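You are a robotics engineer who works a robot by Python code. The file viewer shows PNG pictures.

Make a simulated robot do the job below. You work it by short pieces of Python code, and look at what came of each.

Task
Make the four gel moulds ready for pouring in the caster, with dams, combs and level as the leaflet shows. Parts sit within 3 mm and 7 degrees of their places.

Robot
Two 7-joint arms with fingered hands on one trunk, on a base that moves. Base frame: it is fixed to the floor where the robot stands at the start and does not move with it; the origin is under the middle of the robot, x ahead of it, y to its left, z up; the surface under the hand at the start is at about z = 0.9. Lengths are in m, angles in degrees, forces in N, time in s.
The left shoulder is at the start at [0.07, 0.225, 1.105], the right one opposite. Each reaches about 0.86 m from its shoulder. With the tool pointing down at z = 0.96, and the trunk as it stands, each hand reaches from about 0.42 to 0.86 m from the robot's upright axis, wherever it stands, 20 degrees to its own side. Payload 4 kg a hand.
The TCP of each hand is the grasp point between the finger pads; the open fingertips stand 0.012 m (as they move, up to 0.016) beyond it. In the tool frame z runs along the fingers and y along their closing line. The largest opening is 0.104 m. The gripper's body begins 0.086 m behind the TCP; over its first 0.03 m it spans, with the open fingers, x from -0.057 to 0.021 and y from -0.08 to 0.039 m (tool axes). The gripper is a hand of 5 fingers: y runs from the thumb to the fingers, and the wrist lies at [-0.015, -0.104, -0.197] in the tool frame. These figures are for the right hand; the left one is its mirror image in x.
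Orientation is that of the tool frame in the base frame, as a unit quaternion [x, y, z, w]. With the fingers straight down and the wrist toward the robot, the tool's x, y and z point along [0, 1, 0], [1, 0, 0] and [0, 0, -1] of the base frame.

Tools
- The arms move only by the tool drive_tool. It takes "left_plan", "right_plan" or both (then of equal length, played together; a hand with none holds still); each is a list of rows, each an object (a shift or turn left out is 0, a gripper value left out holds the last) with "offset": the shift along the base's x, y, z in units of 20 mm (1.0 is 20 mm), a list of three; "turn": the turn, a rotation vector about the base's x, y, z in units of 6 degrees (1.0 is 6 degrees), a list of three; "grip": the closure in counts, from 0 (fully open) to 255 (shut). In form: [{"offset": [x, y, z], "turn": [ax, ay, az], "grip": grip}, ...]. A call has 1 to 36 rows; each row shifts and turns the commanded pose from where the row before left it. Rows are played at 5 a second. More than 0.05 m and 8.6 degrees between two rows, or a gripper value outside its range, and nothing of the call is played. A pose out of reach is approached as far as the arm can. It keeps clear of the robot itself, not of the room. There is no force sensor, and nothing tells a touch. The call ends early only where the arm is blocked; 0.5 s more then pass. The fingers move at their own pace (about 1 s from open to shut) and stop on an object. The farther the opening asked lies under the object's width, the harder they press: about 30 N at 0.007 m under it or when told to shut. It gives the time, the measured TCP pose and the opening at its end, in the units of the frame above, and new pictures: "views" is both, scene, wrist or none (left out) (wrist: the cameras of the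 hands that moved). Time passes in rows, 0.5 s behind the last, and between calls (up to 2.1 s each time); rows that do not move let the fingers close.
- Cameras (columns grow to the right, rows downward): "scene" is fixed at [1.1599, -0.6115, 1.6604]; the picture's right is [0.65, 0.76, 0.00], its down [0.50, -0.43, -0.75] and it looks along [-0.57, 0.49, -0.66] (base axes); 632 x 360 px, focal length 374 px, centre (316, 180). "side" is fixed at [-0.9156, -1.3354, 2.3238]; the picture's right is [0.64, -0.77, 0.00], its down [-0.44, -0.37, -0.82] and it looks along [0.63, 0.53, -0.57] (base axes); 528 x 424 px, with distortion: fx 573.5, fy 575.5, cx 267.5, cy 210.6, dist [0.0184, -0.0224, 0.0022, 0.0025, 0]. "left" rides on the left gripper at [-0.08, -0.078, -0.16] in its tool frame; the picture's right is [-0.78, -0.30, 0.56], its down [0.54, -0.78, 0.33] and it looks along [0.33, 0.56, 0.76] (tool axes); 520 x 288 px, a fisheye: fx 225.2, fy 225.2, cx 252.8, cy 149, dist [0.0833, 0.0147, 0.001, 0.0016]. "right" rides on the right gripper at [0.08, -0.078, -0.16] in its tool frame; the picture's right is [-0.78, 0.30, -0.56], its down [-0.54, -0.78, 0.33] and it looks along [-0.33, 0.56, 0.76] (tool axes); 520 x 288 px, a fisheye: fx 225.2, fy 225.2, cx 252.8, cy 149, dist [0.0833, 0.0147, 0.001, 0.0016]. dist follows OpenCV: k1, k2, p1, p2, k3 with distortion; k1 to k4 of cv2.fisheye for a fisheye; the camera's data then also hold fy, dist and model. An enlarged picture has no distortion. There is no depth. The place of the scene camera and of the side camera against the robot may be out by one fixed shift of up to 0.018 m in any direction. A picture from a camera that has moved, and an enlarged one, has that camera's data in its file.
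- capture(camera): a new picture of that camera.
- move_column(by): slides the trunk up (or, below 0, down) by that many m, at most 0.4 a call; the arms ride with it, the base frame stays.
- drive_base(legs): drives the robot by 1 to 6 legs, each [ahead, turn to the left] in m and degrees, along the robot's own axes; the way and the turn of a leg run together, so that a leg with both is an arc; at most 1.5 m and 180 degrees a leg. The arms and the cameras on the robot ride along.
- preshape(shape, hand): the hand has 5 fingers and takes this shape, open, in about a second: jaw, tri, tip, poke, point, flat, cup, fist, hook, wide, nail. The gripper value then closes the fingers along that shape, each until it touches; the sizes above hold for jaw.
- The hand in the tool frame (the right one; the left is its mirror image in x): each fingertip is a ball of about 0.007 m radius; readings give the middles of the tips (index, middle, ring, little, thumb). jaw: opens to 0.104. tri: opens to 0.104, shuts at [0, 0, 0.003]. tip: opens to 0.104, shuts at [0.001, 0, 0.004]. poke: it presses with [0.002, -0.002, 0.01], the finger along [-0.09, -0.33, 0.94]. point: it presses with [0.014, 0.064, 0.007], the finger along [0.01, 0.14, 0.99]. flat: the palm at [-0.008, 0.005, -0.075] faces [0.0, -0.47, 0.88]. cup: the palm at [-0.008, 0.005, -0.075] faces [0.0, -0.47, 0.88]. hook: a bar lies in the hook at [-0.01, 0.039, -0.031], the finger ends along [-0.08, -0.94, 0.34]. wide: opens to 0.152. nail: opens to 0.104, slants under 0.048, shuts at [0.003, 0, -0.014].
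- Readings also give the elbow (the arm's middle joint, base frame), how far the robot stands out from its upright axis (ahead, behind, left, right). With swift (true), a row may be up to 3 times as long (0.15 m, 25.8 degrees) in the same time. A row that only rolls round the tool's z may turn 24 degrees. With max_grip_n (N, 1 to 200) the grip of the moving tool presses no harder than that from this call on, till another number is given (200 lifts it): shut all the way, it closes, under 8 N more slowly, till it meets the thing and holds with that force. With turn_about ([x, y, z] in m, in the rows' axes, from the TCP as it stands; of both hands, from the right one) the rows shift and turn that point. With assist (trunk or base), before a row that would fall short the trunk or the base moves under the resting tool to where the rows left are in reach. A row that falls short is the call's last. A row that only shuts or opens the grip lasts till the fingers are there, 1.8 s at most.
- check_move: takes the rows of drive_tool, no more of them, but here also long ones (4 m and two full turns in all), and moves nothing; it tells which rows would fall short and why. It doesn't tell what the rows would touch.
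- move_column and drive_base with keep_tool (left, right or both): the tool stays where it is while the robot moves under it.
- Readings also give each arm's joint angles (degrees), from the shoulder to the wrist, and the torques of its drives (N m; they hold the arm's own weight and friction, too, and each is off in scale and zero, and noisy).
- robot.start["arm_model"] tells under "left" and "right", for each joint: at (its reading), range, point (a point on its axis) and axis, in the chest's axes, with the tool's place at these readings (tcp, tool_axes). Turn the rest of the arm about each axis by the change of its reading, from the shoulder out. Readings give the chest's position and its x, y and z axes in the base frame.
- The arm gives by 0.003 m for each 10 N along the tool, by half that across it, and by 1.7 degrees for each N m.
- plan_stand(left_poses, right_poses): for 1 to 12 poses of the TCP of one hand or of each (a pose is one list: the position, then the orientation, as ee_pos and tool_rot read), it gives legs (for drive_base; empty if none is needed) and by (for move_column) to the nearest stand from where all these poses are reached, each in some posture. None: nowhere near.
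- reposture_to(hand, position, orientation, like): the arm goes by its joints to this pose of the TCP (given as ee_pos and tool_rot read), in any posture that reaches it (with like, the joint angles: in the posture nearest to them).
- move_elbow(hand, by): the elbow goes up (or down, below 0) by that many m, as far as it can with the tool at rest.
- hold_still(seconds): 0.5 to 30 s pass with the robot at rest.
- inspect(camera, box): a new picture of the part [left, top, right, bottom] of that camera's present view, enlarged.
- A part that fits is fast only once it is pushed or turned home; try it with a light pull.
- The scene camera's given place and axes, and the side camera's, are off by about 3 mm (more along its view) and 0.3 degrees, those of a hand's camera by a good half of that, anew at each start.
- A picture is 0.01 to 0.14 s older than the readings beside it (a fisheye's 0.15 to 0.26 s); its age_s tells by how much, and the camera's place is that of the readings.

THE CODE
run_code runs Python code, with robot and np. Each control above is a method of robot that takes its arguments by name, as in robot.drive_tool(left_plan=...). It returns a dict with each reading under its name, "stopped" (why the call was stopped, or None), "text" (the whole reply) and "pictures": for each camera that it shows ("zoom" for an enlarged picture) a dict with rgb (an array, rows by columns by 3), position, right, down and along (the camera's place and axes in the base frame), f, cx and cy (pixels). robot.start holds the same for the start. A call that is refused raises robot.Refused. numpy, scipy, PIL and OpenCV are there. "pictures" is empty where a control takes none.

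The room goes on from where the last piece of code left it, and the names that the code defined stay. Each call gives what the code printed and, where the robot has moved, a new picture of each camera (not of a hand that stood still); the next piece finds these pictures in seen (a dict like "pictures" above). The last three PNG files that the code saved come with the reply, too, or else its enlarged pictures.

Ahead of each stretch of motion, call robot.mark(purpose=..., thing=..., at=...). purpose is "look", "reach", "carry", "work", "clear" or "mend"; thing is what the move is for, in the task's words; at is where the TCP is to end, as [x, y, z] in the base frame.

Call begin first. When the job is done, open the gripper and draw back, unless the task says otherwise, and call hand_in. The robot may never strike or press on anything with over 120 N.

Request:
begin()

```text
The code runs in /workdir/runs/start0.
time_s: 0.0
left_ee_pos: [0.5098, 0.2606, 1.1222]
left_tool_rot: [0.706, 0.708, -0.001, -0.001]
left_finger_gap: 0.1038
left_shape: jaw
left_fingertips: [[-0.0051, 0.0579, 0.0031], [0.0106, 0.0589, 0.0039], [0.0275, 0.0595, -0.0006], [0.0433, 0.0565, -0.0197], [0.0002, -0.0592, 0.0018]]
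left_joint angles: [82.1, 46.8, -35.6, 109.9, 66.6, -115.2, 43.5]
left_joint torques: [13.65, 0.89, 4.53, -2.09, -0.51, 0.62, 0.11]
left_elbow: [0.3071, 0.4607, 1.0895]
right_ee_pos: [0.5037, -0.1672, 1.1669]
right_tool_rot: [0.708, 0.706, 0.0, 0.0]
right_finger_gap: 0.1039
right_shape: jaw
right_fingertips: [[0.006, 0.0575, 0.0032], [-0.0114, 0.0586, 0.0042], [-0.028, 0.0588, -0.0002], [-0.0426, 0.0574, -0.0194], [0.0002, -0.0583, 0.0018]]
right_joint angles: [101.3, 37.9, -54.2, 105.1, 74.3, -112.9, 57.7]
right_joint torques: [9.42, -1.53, 6.38, -0.55, -0.39, 0.45, -0.34]
right_elbow: [0.3323, -0.4169, 1.169]
trunk travel left (down, up): [-0.6, 0.34]
robot x, y, heading: [0.0001, 0.0022, 0.3]
stands out: [0.585, 0.27, 0.539, 0.494]
chest position: [0.0, -0.0003, 1.1046]
chest axes: [[1.0, 0.0, -0.0002], [0.0, 1.0, 0.0], [0.0002, 0.0, 1.0]]
at 0 s; pictures: scene, right, left, side
```

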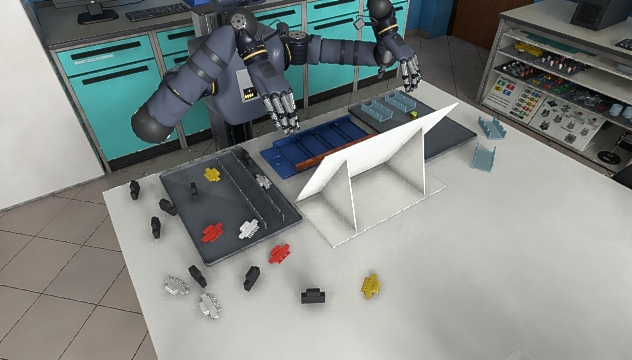

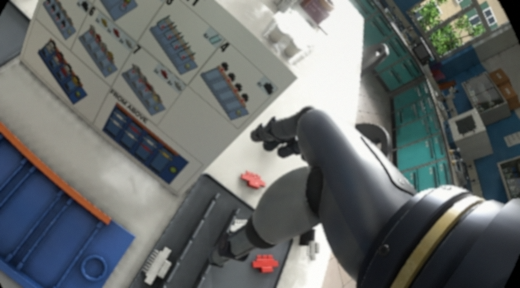

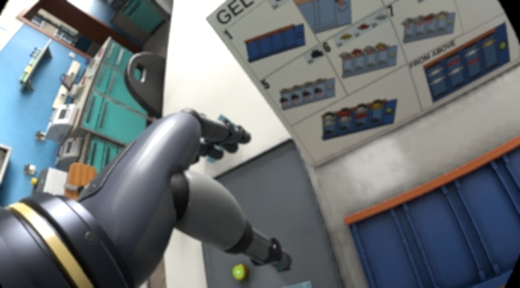

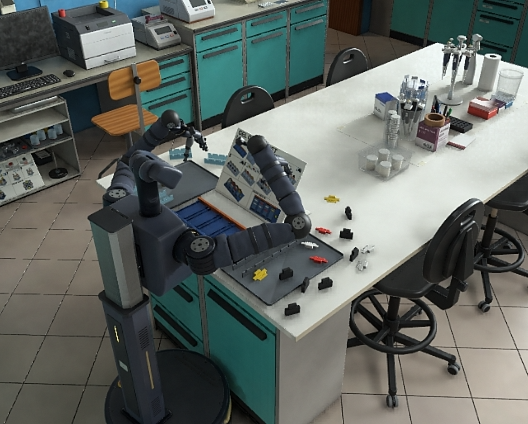

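```python
import numpy as np, cv2
from PIL import Image
print(robot.start.keys())
for k,p in robot.start['pictures'].items():
    print(k,{a:(b if a!='rgb' else b.shape) for a,b in p.items()})
r=robot.inspect(camera='left',box=[200,0,520,180])
print(r['text'])
print({a:(b if a!='rgb' else b.shape) for a,b in r['pictures']['zoom'].items()})
r=robot.inspect(camera='right',box=[10,0,310,200])
r=robot.inspect(camera='side',box=[200,120,320,230])
```

```text
dict_keys(['stopped', 'text', 'time_s', 'left_ee_pos', 'left_tool_rot', 'left_finger_gap', 'left_shape', 'left_fingertips', 'left_joint angles', 'left_joint torques', 'left_elbow', 'right_ee_pos', 'right_tool_rot', 'right_finger_gap', 'right_shape', 'right_fingertips', 'right_joint angles', 'right_joint torques', 'right_elbow', 'trunk travel left (down, up)', 'robot x, y, heading', 'stands out', 'chest position', 'chest axes', 'pictures', 'arm_model'])
scene {'position': array([ 1.1599, -0.6115,  1.6604]), 'right': array([0.6542, 0.7563, 0.    ]), 'down': array([ 0.5002, -0.4327, -0.75  ]), 'along': array([-0.5672,  0.4907, -0.6614]), 'f': 373.5, 'cx': 316.0, 'cy': 180.0, 'age_s': 0.035, 'rgb': (360, 632, 3)}
right {'position': array([ 0.4264, -0.0848,  1.327 ]), 'right': array([ 0.2955, -0.776 ,  0.5572]), 'down': array([-0.7775, -0.5342, -0.3319]), 'along': array([ 0.5552, -0.3352, -0.7612]), 'f': 225.2, 'cx': 252.8, 'cy': 149.0, 'fy': 225.2, 'dist': array([0.0833, 0.0147, 0.001 , 0.0016]), 'model': 'fisheye', 'age_s': 0.258, 'rgb': (288, 520, 3)}
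left {'position': array([0.4307, 0.1803, 1.284 ]), 'right': array([-0.296 , -0.7771, -0.5555]), 'down': array([-0.778 ,  0.5335, -0.3318]), 'along': array([ 0.5542,  0.3339, -0.7625]), 'f': 225.2, 'cx': 252.8, 'cy': 149.0, 'fy': 225.2, 'dist': array([0.0833, 0.0147, 0.001 , 0.0016]), 'model': 'fisheye', 'age_s': 0.218, 'rgb': (288, 520, 3)}
side {'position': array([-0.9156, -1.3354,  2.3238]), 'right': array([ 0.6435, -0.7654,  0.    ]), 'down': array([-0.4397, -0.3697, -0.8185]), 'along': array([ 0.6265,  0.5267, -0.5745]), 'f': 573.5, 'cx': 267.5, 'cy': 210.6, 'fy': 575.5, 'dist': array([ 0.0184, -0.0224,  0.0022,  0.0025,  0.    ]), 'model': 'radial', 'age_s': 0.021, 'rgb': (424, 528, 3)}
0.96 times; it has an f, cx and cy of its own
{'position': array([0.4307, 0.1803, 1.284 ]), 'right': array([-0.296 , -0.7771, -0.5555]), 'down': array([-0.778 ,  0.5335, -0.3318]), 'along': array([ 0.5542,  0.3339, -0.7625]), 'f': 215.6, 'cx': 57.4, 'cy': 462.3, 'age_s': 0.218, 'rgb': (520, 520, 3)}
at 0 s; pictures: 002_zoom.png, 003_zoom.png, 004_zoom.png
```

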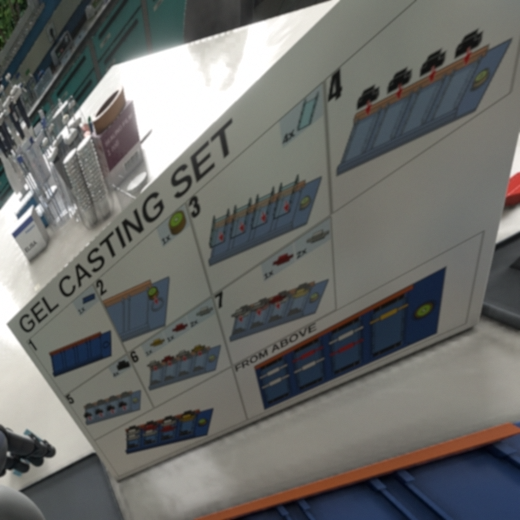

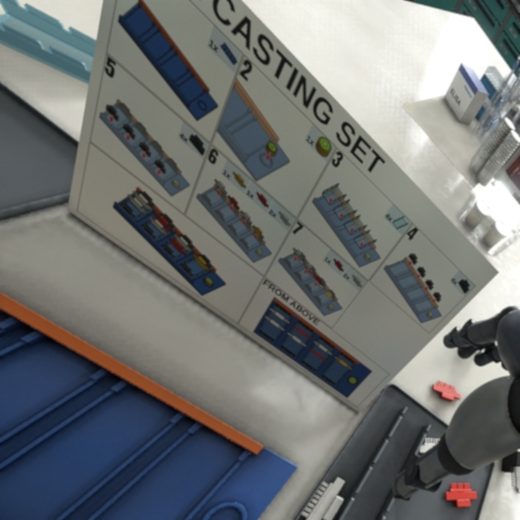

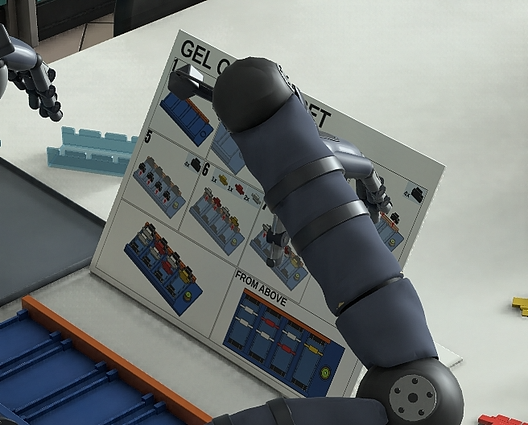

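```python
def zoom(cam,box):
    return robot.inspect(camera=cam,box=[int(round(b)) for b in box])['pictures']['zoom']
def save(name,img,s=1):
    im=Image.fromarray(np.ascontiguousarray(img).astype(np.uint8))
    if s!=1: im=im.resize((int(im.width*s),int(im.height*s)),Image.LANCZOS)
    im.save(name)
def ray(p,u,v):
    if p.get('model')=='fisheye':
        K=np.array([[p['f'],0,p['cx']],[0,p['fy'],p['cy']],[0,0,1.]])
        x,y=cv2.fisheye.undistortPoints(np.array([[[u,v]]],float),K,np.array(p['dist'],float))[0,0]
    elif p.get('model')=='radial':
        K=np.array([[p['f'],0,p['cx']],[0,p['fy'],p['cy']],[0,0,1.]])
        x,y=cv2.undistortPoints(np.array([[[u,v]]],float),K,np.array(p['dist'],float))[0,0]
    else:
        x=(u-p['cx'])/p['f']; y=(v-p['cy'])/p.get('fy',p['f'])
    d=x*np.array(p['right'])+y*np.array(p['down'])+np.array(p['along'])
    return np.array(p['position']),d/np.linalg.norm(d)
def proj(p,P):
    P=np.asarray(P,float); sh=P.shape[:-1]
    d=P.reshape(-1,3)-np.array(p['position'])
    x=d@np.array(p['right']);y=d@np.array(p['down']);z=d@np.array(p['along'])
    if p.get('model')=='fisheye':
        r=np.hypot(x,y); th=np.arctan2(r,z); k=p['dist']
        td=th*(1+k[0]*th**2+k[1]*th**4+k[2]*th**6+k[3]*th**8)
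        u=p['cx']+p['f']*td*x/np.maximum(r,1e-9); v=p['cy']+p['fy']*td*y/np.maximum(r,1e-9)
    elif p.get('model')=='radial':
        a=x/z;b=y/z;r2=a*a+b*b;k1,k2,p1,p2,k3=p['dist']
        g=1+k1*r2+k2*r2**2+k3*r2**3
        u=p['cx']+p['f']*(a*g+2*p1*a*b+p2*(r2+2*a*a)); v=p['cy']+p['fy']*(b*g+p1*(r2+2*b*b)+2*p2*a*b)
    else:
        zz=np.where(z>1e-6,z,1e-6)
        u=p['cx']+p['f']*x/zz; v=p['cy']+p.get('fy',p['f'])*y/zz
    return np.stack([u,v],-1).reshape(sh+(2,))
def onz(p,u,v,z):
    o,d=ray(p,u,v); return o+d*(z-o[2])/d[2]
def tri(*obs):
    A=np.zeros((3,3));b=np.zeros(3);rs=[]
    for p,u,v in obs:
        o,d=ray(p,u,v);M=np.eye(3)-np.outer(d,d);A+=M;b+=M@o;rs.append((o,M))
    X=np.linalg.solve(A,b)
    return X,[round(float(np.linalg.norm(M@(X-o))),4) for o,M in rs]
S0=robot.start['pictures']
a=zoom('left',[235,10,325,75]); save('a.png',a['rgb'],1.7)
b=zoom('left',[330,20,410,95]); save('b.png',b['rgb'],1.7)
c=zoom('left',[410,10,520,115]); save('c.png',c['rgb'],1.7)
print(a['f'],b['f'],c['f'])
```

```text
1152.3 1012.2 263.7
at 0 s; pictures: a.png, b.png, c.png
```

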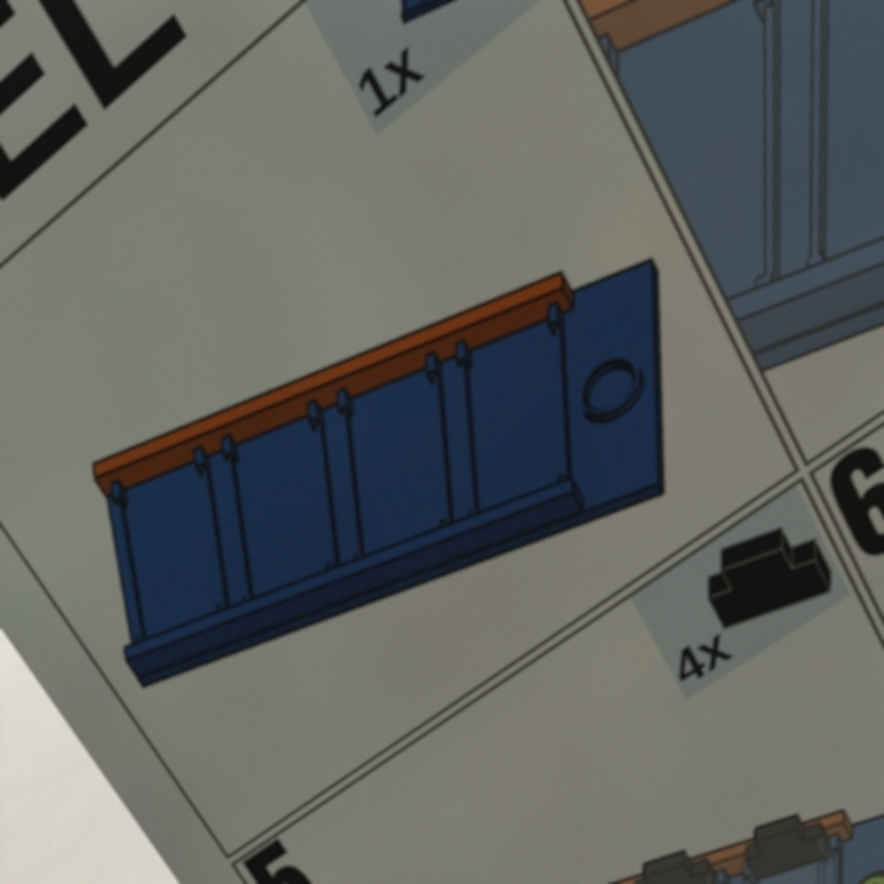

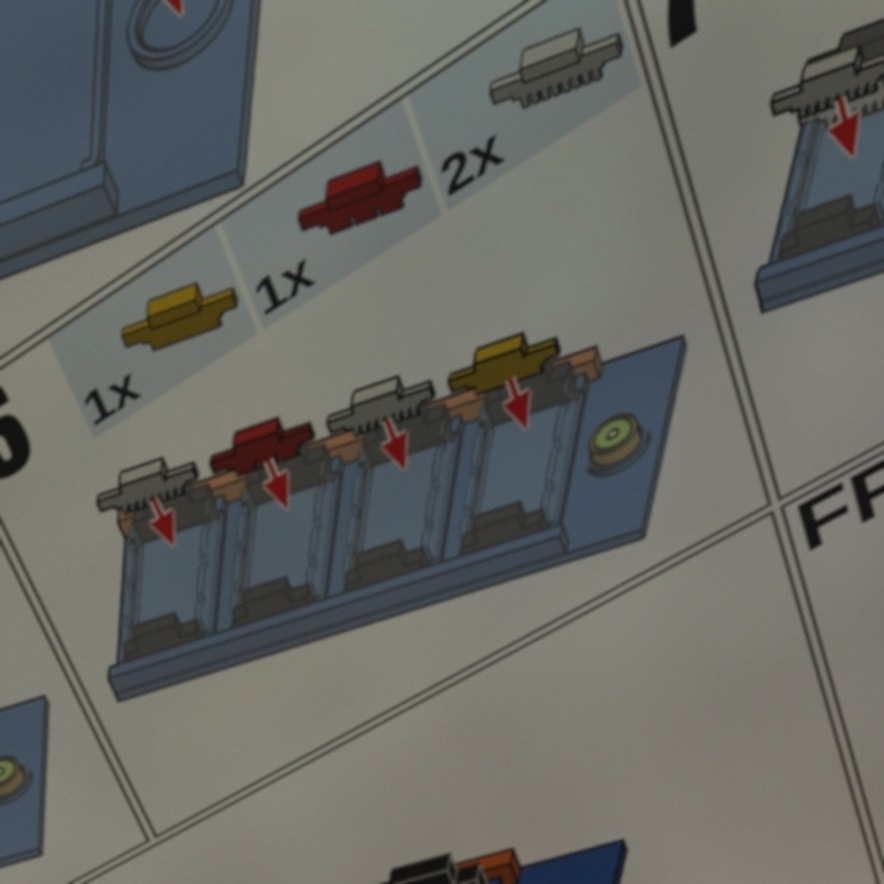

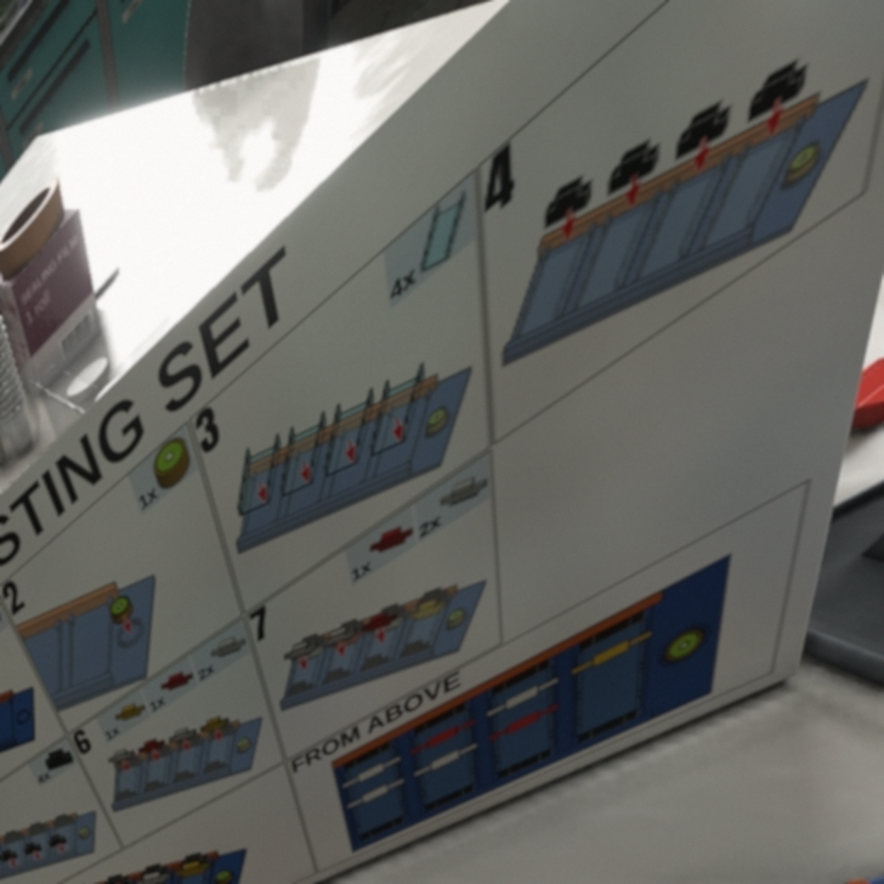

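```python
BL,e=tri((S0['left'],313,167),(S0['right'],21,62)); print(BL,e)
TL,e=tri((S0['left'],207,18),(S0['scene'],458,102),(S0['side'],239,127)); print(TL,e)
TR,e=tri((S0['right'],298,79),(S0['scene'],329,158),(S0['side'],307,163)); print(TR,e)
BR,e=tri((S0['right'],178,194),(S0['scene'],296,201)); print(BR,e)
def ortho(cam,O,U,V,w,h,res,tile=None,pic=None):
    # picture of the plane O+U*s+V*t from tiled zooms
    base=pic or robot.capture(camera=cam)['pictures'][cam]
    H,W=base['rgb'].shape[:2]
    s=np.arange(int(w/res))*res;t=np.arange(int(h/res))*res
    P=np.array(O)+s[None,:,None]*np.array(U)+t[:,None,None]*np.array(V)
    uv=proj(base,P)
    out=cv2.remap(base['rgb'],(uv[...,0]-.5).astype(np.float32),(uv[...,1]-.5).astype(np.float32),cv2.INTER_CUBIC)
    if tile is None: tile=80
    ok=(uv[...,0]>=0)&(uv[...,0]<W)&(uv[...,1]>=0)&(uv[...,1]<H)
    if not ok.any(): return out
    u0,v0=uv[ok].min(0);u1,v1=uv[ok].max(0)
    nu=int(np.ceil((u1-u0)/(tile*.85)));nv=int(np.ceil((v1-v0)/(tile*.85*min(1,H/W if cam in('scene','side') else 1))))
    best=np.full(out.shape[:2],1e9)
    for i in range(nu):
        for j in range(nv):
            a0=u0+(u1-u0)*i/nu;a1=u0+(u1-u0)*(i+1)/nu;b0=v0+(v1-v0)*j/nv;b1=v0+(v1-v0)*(j+1)/nv
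            m=(uv[...,0]>=a0)&(uv[...,0]<=a1)&(uv[...,1]>=b0)&(uv[...,1]<=b1)
            if not m.any(): continue
            try: z=zoom(cam,[max(0,a0-4),max(0,b0-4),min(W,a1+4),min(H,b1+4)])
            except Exception as ex: print(ex); continue
            q=proj(z,P); zh,zw=z['rgb'].shape[:2]
            m&=(q[...,0]>=0)&(q[...,0]<zw-1)&(q[...,1]>=0)&(q[...,1]<zh-1)
            im=cv2.remap(z['rgb'],(q[...,0]-.5).astype(np.float32),(q[...,1]-.5).astype(np.float32),cv2.INTER_CUBIC)
            out[m]=im[m]
    return out
U=(TR-TL);w=np.linalg.norm(U);U/=w;V=BL-TL;V-=U*(U@V);h=np.linalg.norm(V);V/=h
print(w,h)
import time;t0=time.time()
im=ortho('right',TL-U*.01-V*.01,U,V,w+.02,h+.02,0.00025,pic=S0['right']);save('a.png',np.clip(im*1.4,0,255))
im=ortho('left',TL-U*.01-V*.01,U,V,w+.02,h+.02,0.00025,pic=S0['left']);save('b.png',np.clip(im*1.4,0,255))
print(time.time()-t0)
```

```text
[0.59567137 0.24728336 0.9022825 ] [0.0013, 0.0013]
[0.74939792 0.22934715 1.16856144] [0.0055, 0.0028, 0.0028]
[ 0.69845933 -0.181601    1.16409405] [0.0065, 0.0053, 0.0026]
[ 0.54619611 -0.15715541  0.90880209] [0.0007, 0.0007]
0.4141172320890538 0.30796456126427485
54.02254104614258
at 0 s; pictures: a.png, b.png
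```

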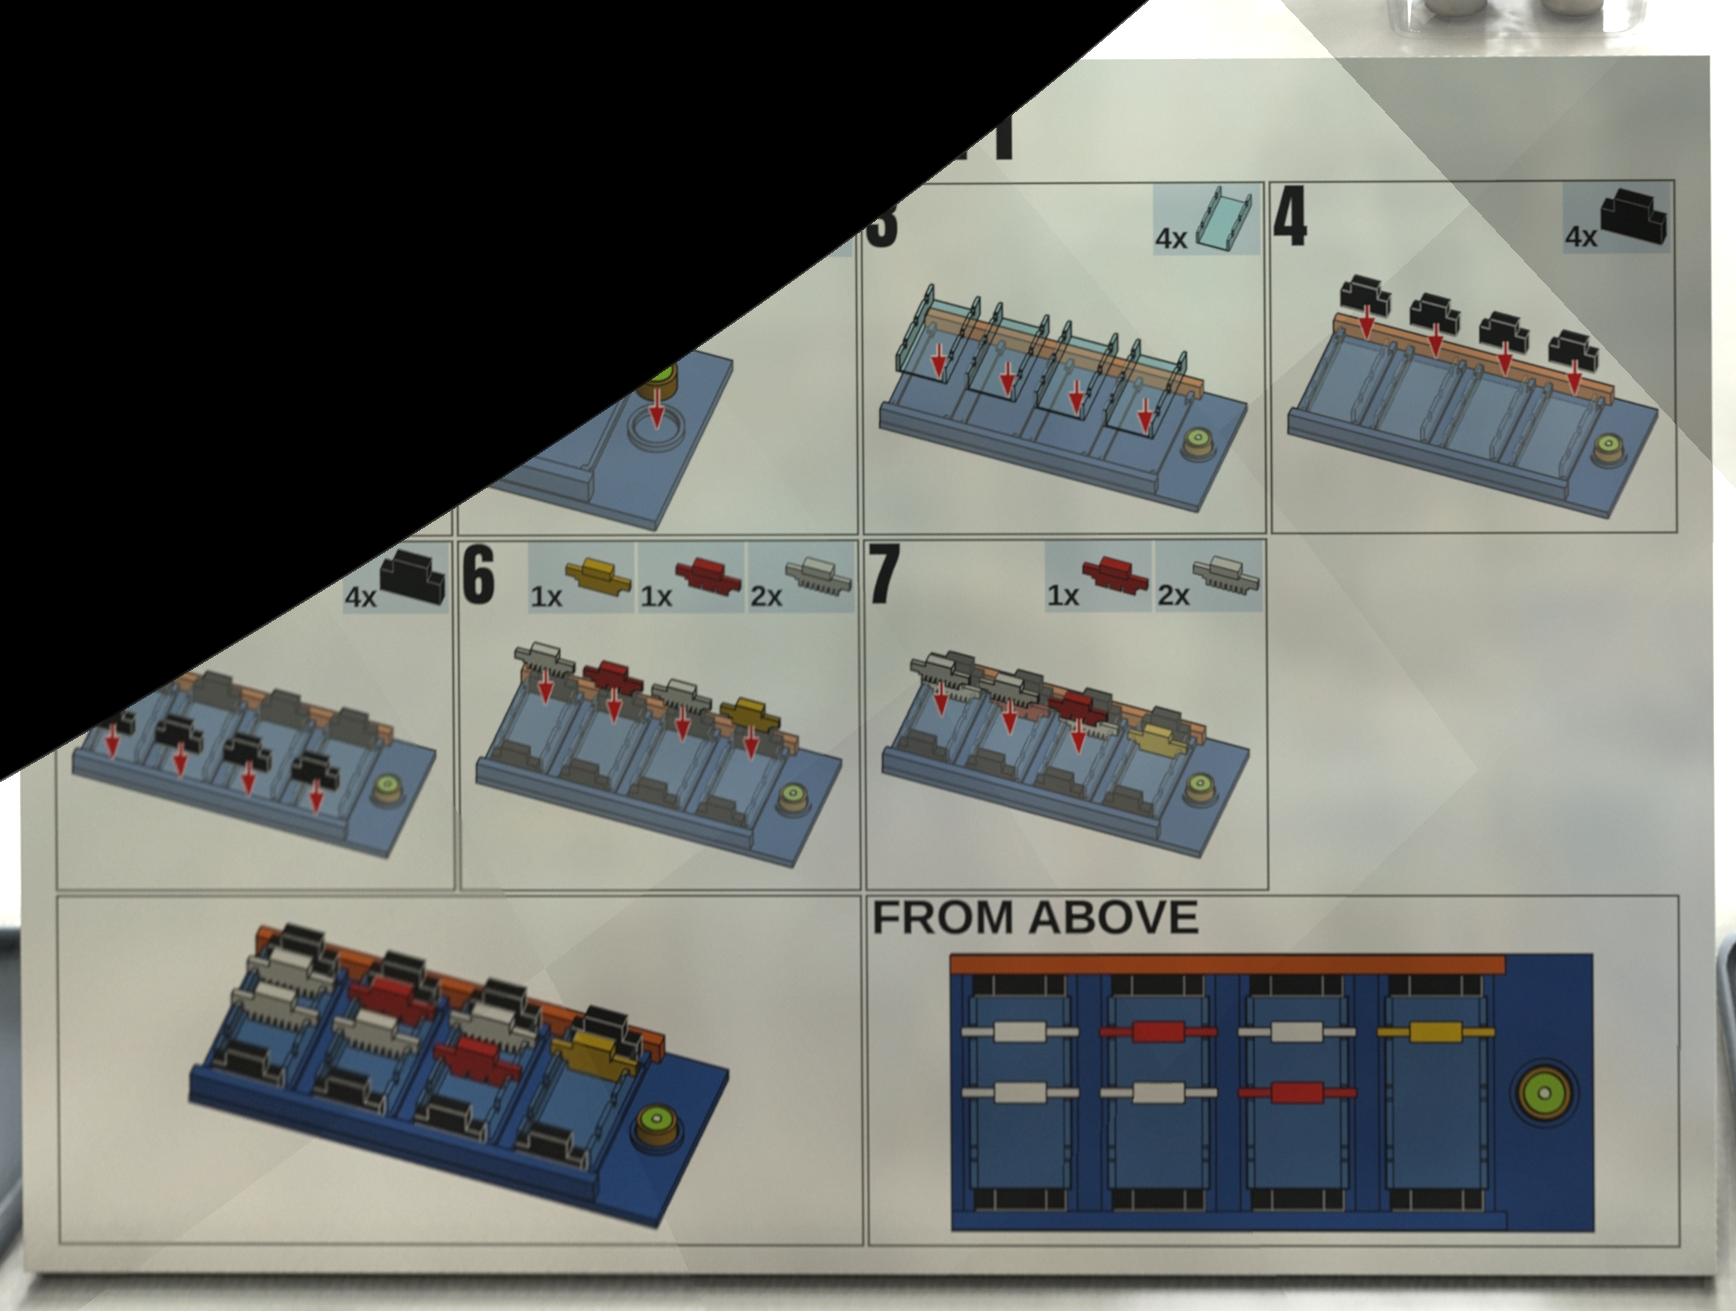

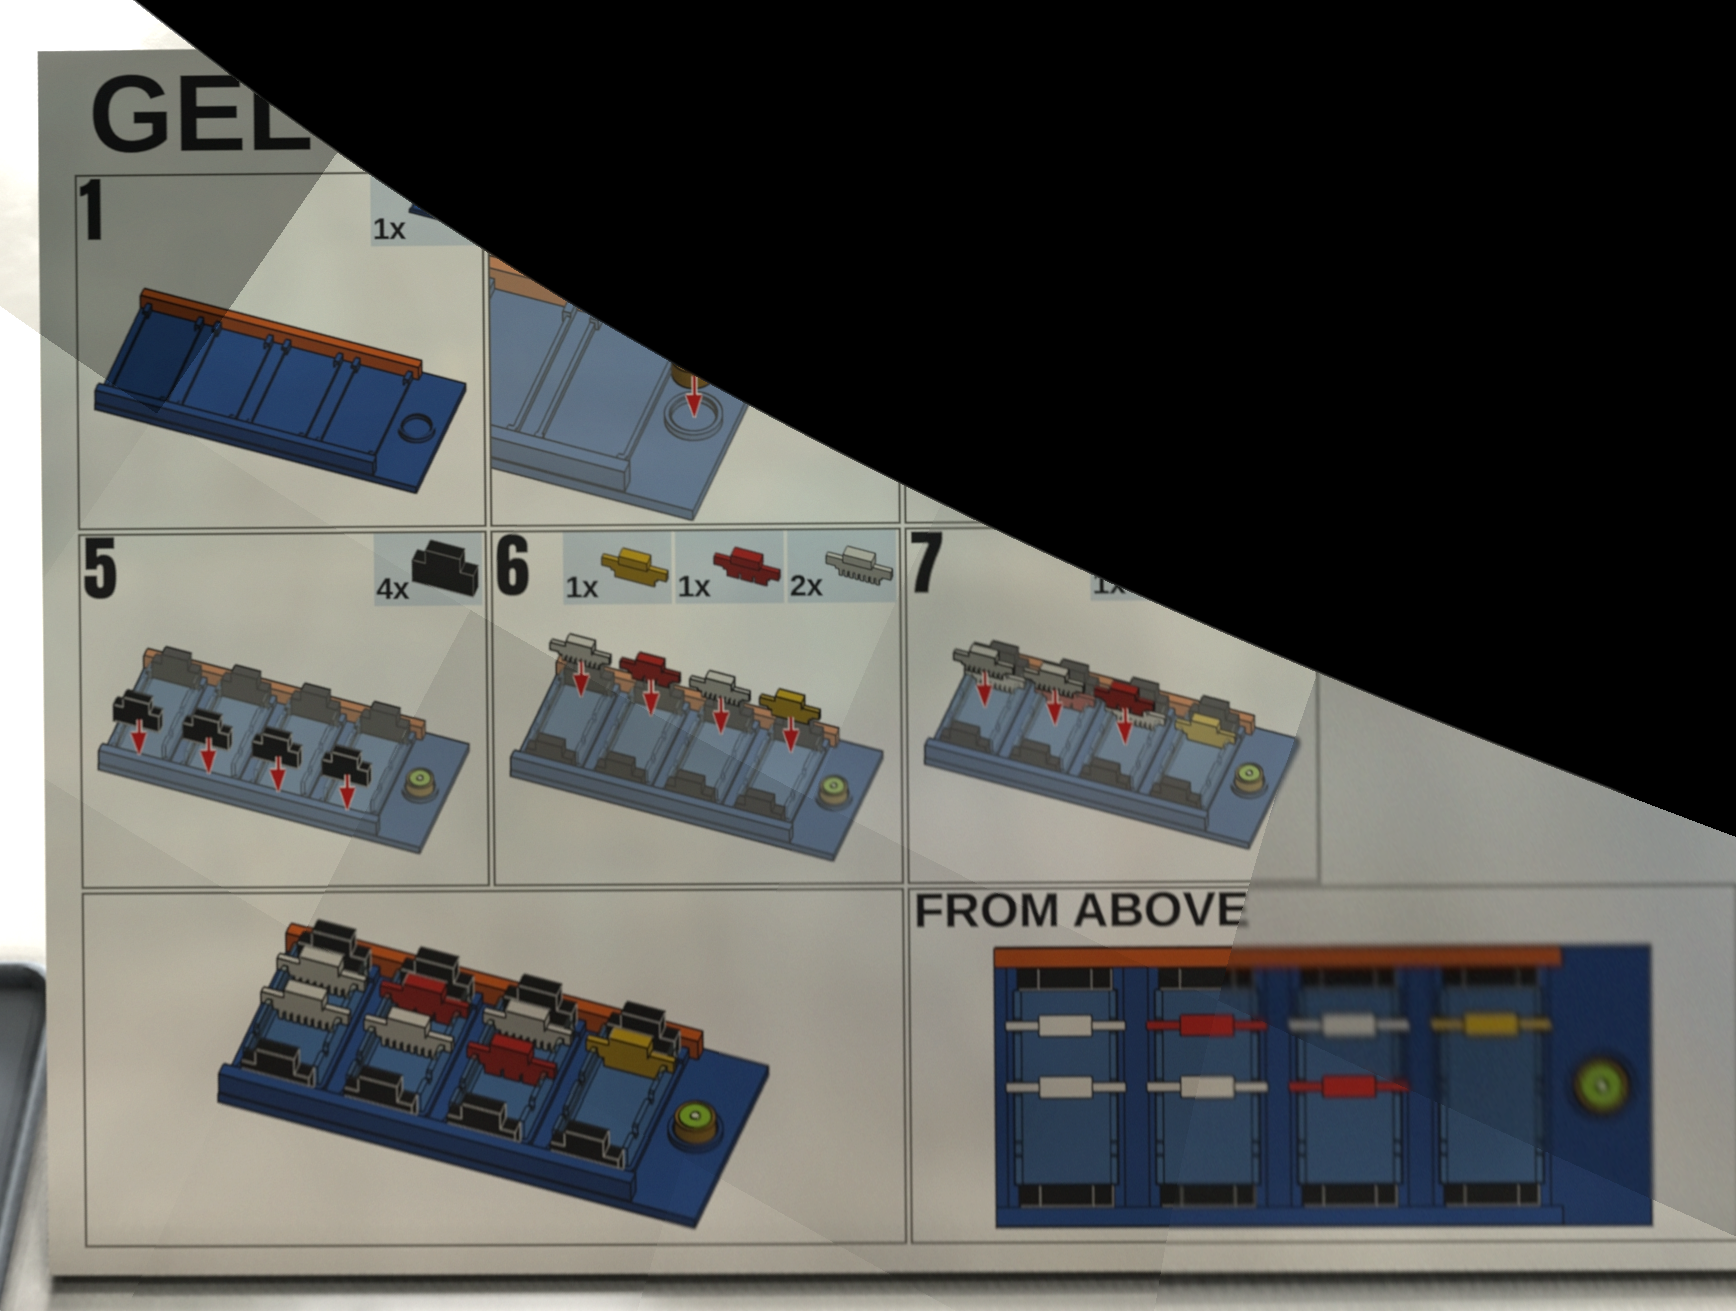

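```python
z1=zoom('scene',[120,140,320,260]);save('a.png',z1['rgb'],2)
z2=zoom('scene',[140,220,400,330]);save('b.png',z2['rgb'],2)
z3=zoom('scene',[340,80,520,180]);save('c.png',z3['rgb'],2)
print(z1['rgb'].shape,z1['f'])
```

```text
(360, 632, 3) 1120.4
at 0 s; pictures: a.png, b.png, c.png
```

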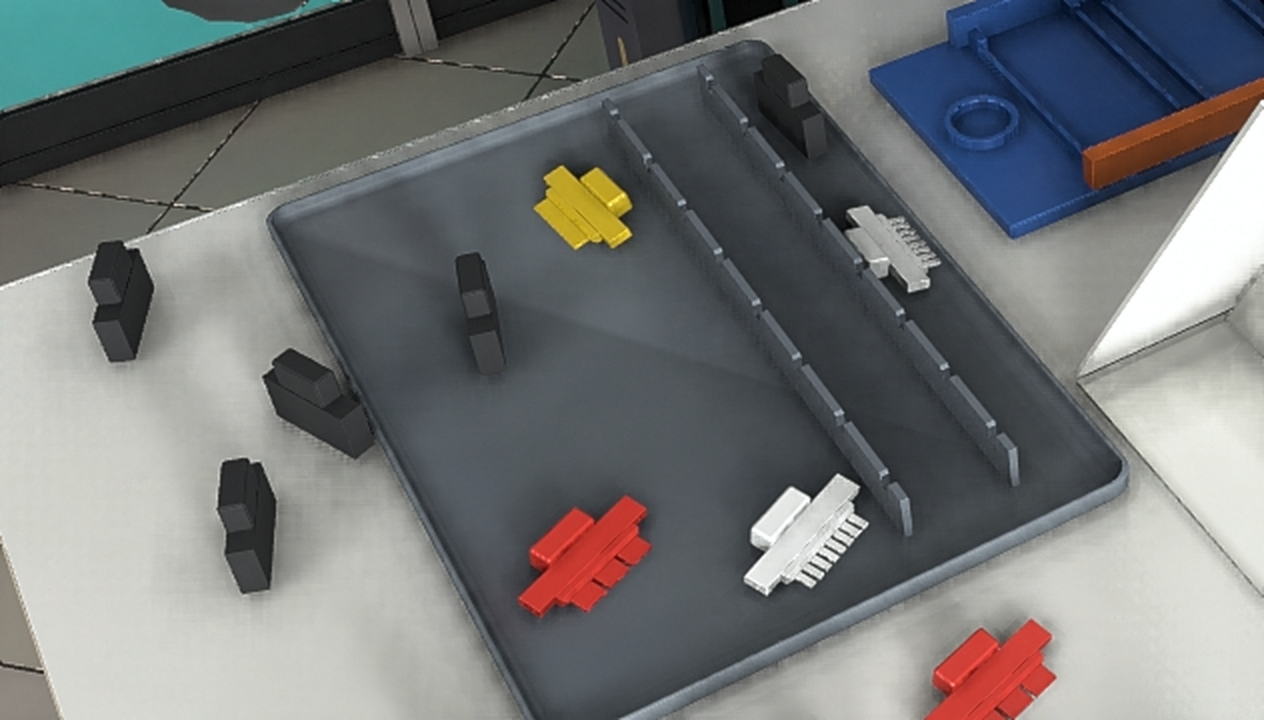

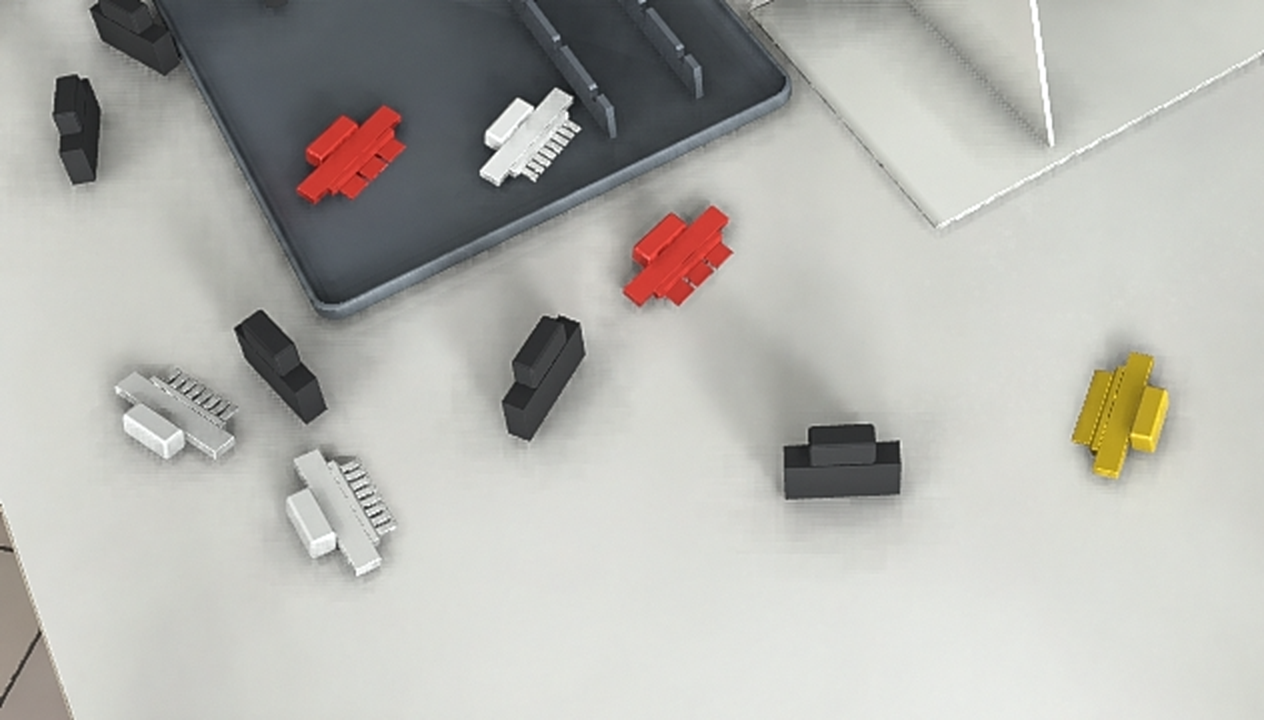

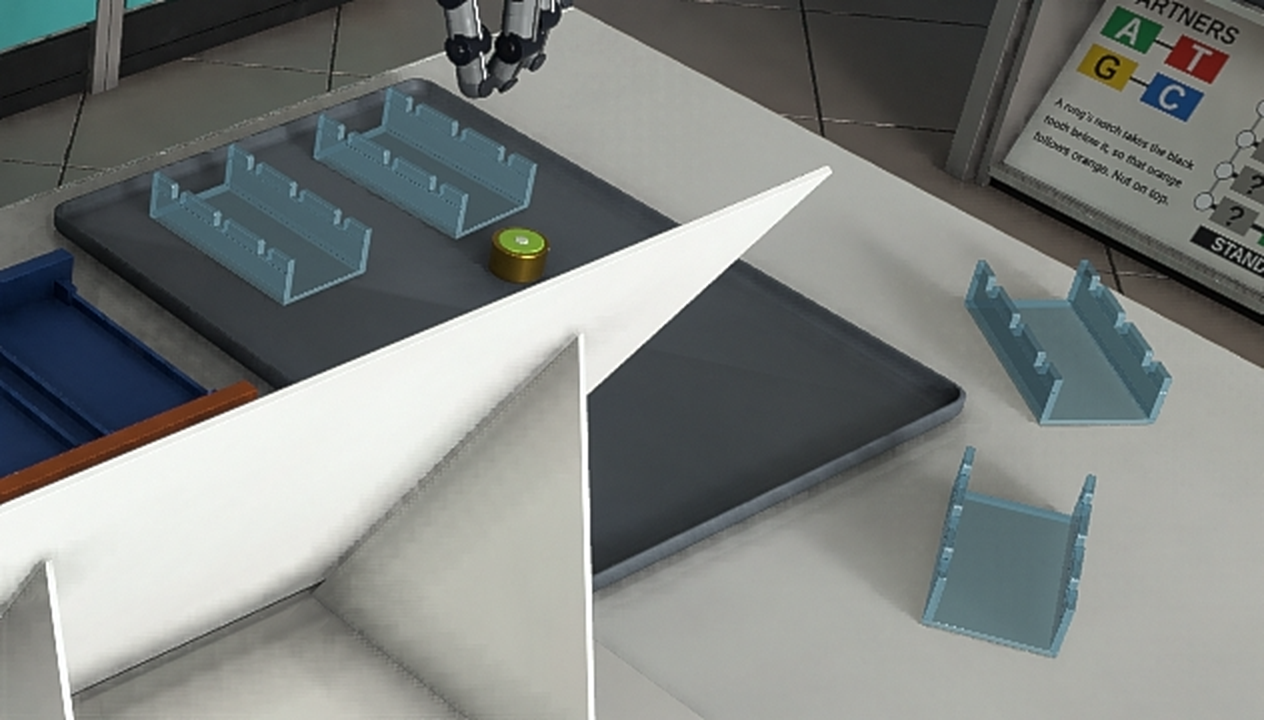

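```python
from PIL import ImageDraw
def topmap(cam,x0,x1,y0,y1,z,res,pic=None,tile=None,grid=0.05):
    # up = +x, left = +y
    im=ortho(cam,[x1,y1,z],[0,-1,0],[-1,0,0],y1-y0,x1-x0,res,pic=pic,tile=tile)
    return gridded(im,x0,x1,y0,y1,res,grid)
def gridded(im,x0,x1,y0,y1,res,grid):
    I=Image.fromarray(im);d=ImageDraw.Draw(I,'RGBA')
    if grid:
      for x in np.arange(np.ceil(x0/grid)*grid,x1,grid):
        v=(x1-x)/res;d.line([(0,v),(I.width,v)],fill=(255,0,255,70));d.text((2,v),'%.2f'%x,fill=(255,0,255,255))
      for y in np.arange(np.ceil(y0/grid)*grid,y1,grid):
        u=(y1-y)/res;d.line([(u,0),(u,I.height)],fill=(255,0,255,70));d.text((u+2,2),'%.2f'%y,fill=(255,0,255,255))
    return np.array(I)
im=topmap('scene',0.15,1.0,-0.75,0.85,0.9,0.001,pic=S0['scene'],tile=160);save('a.png',im)
im=topmap('side',0.15,1.0,-0.75,0.85,0.9,0.001,pic=S0['side'],tile=130);save('b.png',im)
print(robot.start['arm_model'])
```

```text
{'left': {'at': [82.08, 46.84, -35.58, 109.94, 66.61, -115.17, 43.54], 'range': [[-66.0, 170.0], [-23.0, 147.0], [-147.0, 147.0], [2.0, 144.0], [-164.0, 164.0], [-115.0, 115.0], [-172.0, 172.0]], 'point': [[0.0698, 0.155, 0.0001], [0.0698, 0.225, 0.0001], [0.1369, 0.2972, -0.0092], [0.304, 0.4577, -0.016], [0.3471, 0.4069, 0.0602], [0.4038, 0.2756, 0.215], [0.4369, 0.2756, 0.1711]], 'axis': [[0.0, -1.0, 0.0], [0.1375, 0.0, 0.9905], [-0.6775, -0.7295, 0.094], [0.5077, -0.5563, -0.6579], [-0.2692, 0.6229, -0.7345], [-0.5496, -0.7256, -0.414], [-0.6013, -0.0004, 0.799]], 'slides': [False, False, False, False, False, False, False], 'tcp': [0.5082, 0.2607, 0.0177], 'tool_axes': [[-0.0011, 1.0, -0.0003], [1.0, 0.0011, -0.0007], [-0.0007, -0.0003, -1.0]]}, 'right': {'at': [101.33, 37.92, -54.25, 105.13, 74.32, -112.93, 57.72], 'range': [[-66.0, 170.0],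 [-23.0, 147.0], [-147.0, 147.0], [2.0, 144.0], [-164.0, 164.0], [-115.0, 115.0], [-172.0, 172.0]], 'point': [[0.0698, -0.155, 0.0001], [0.0698, -0.225, 0.0001], [0.1464, -0.2859, 0.0154], [0.3325, -0.415, 0.0647], [0.3652, -0.3464, 0.1314], [0.3988, -0.1823, 0.2594], [0.4319, -0.1823, 0.2155]], 'axis': [[0.0, -1.0, 0.0], [0.1967, 0.0, -0.9805], [0.7735, -0.6146, 0.1551], [-0.5117, -0.461, 0.725], [0.1592, 0.7784, 0.6073], [0.6745, -0.5349, 0.5088], [0.6018, -0.0007, -0.7986]], 'slides': [False, False, False, False, False, False, False], 'tcp': [0.5032, -0.1674, 0.0622], 'tool_axes': [[0.0013, 1.0, 0.0001], [1.0, -0.0013, 0.0], [0.0, 0.0001, -1.0]]}}
at 0 s; pictures: a.png, b.png
```

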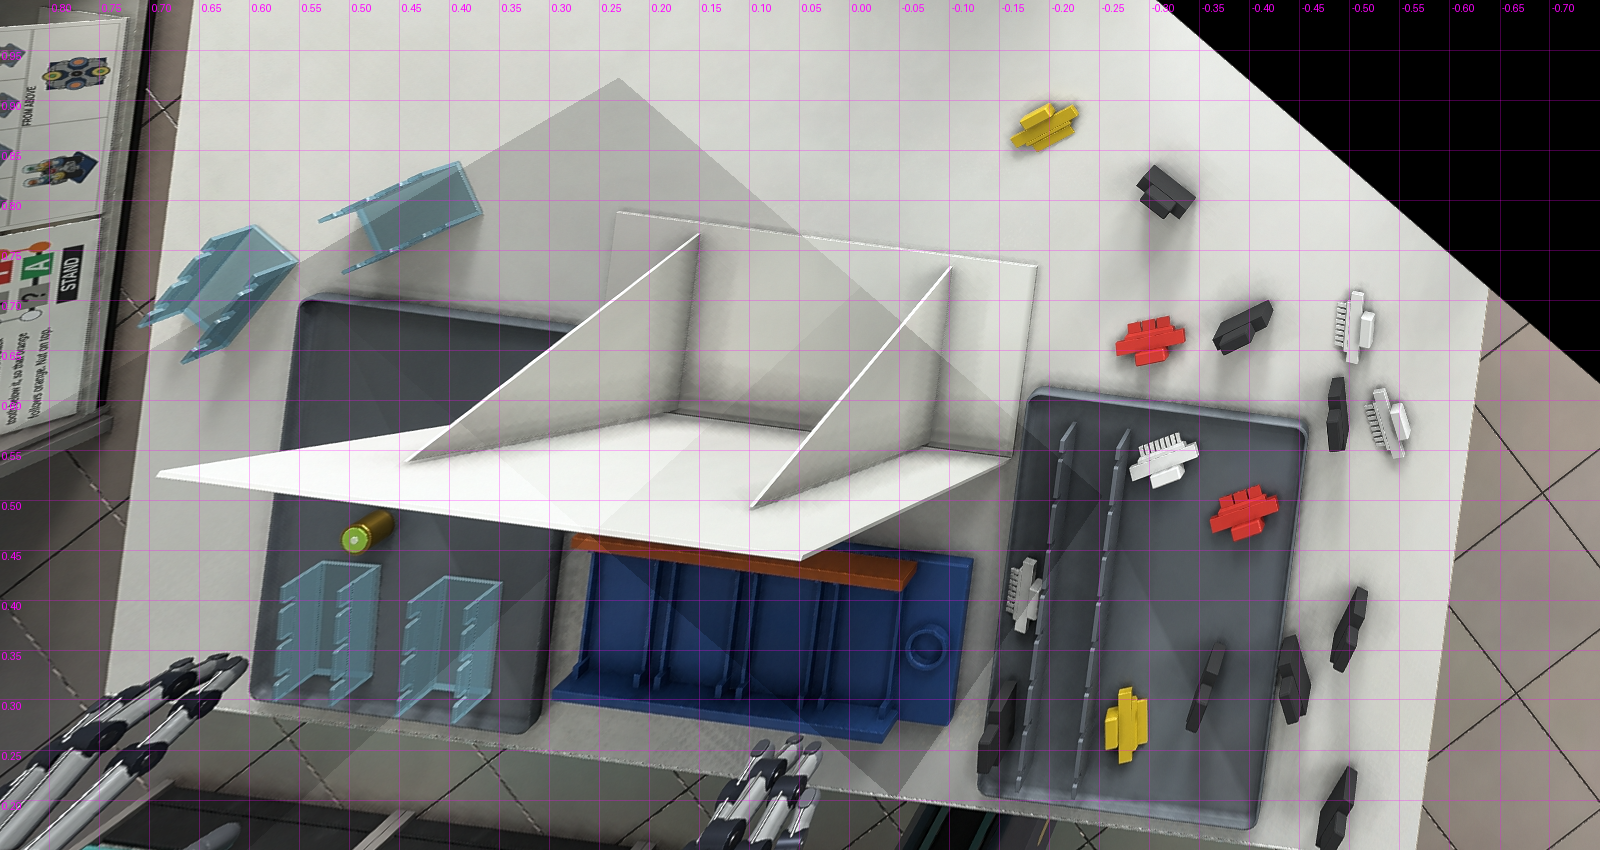

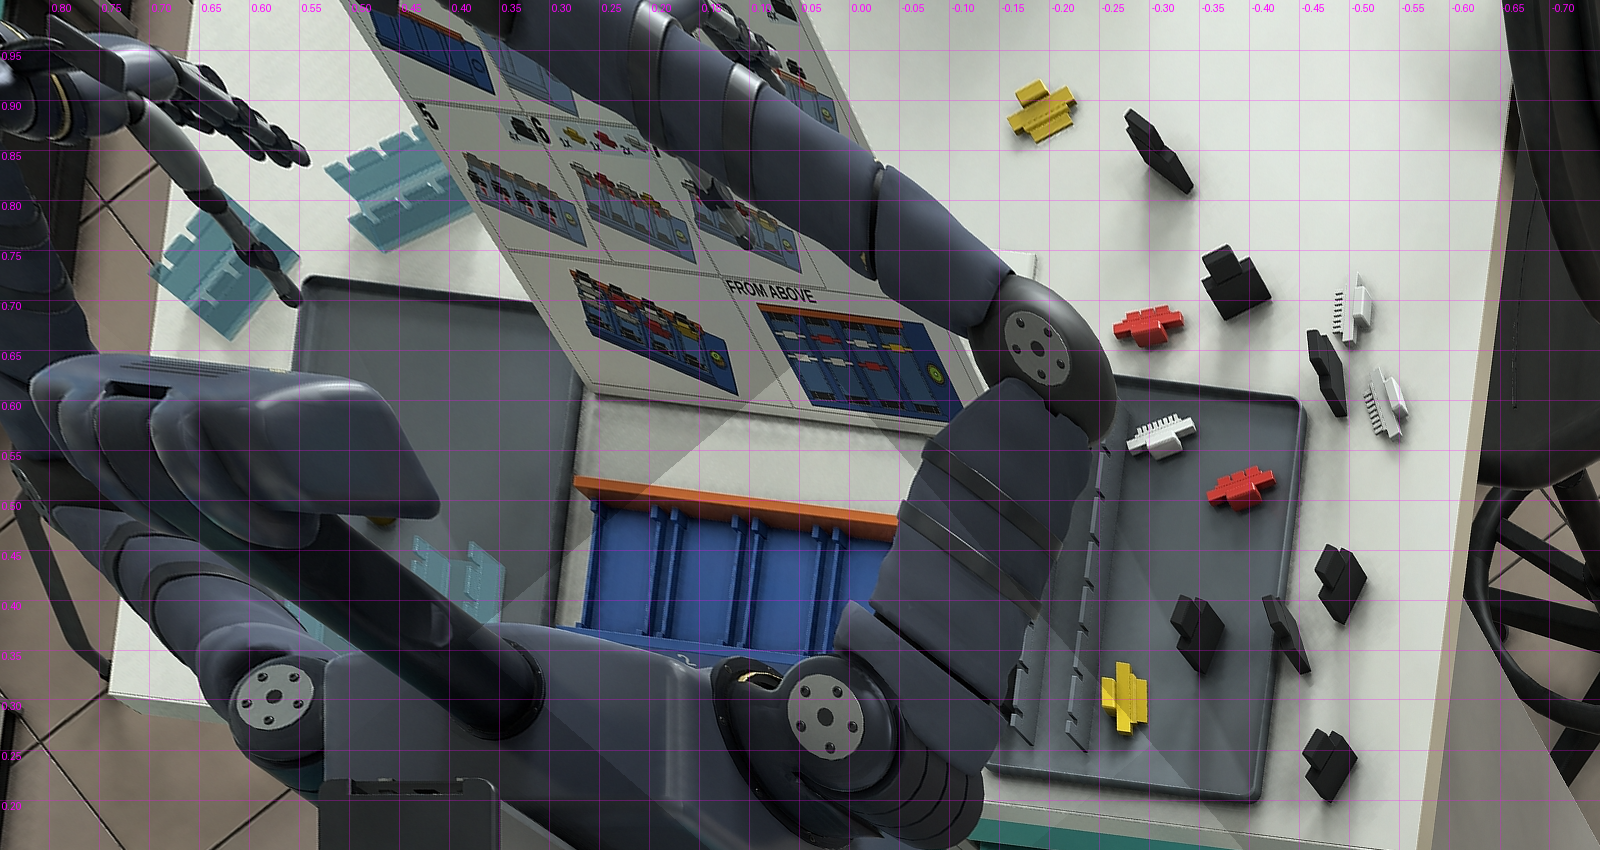

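```python
O=TL-U*.01-V*.01
im=ortho('right',O+U*0.232+V*0.233,U,V,0.172,0.08,0.0001,pic=S0['right'],tile=70);save('a.png',np.clip(im*1.8,0,255));LEAF_TOP=im
im=ortho('left',O+U*0.05+V*0.225,U,V,0.148,0.087,0.0001,pic=S0['left'],tile=70);save('b.png',np.clip(im*1.8,0,255))
z=zoom('left',[335,170,450,285]);save('c.png',np.clip(z['rgb']*1.5,0,255),2)
```

```text
at 0 s; pictures: a.png, b.png, c.png
```

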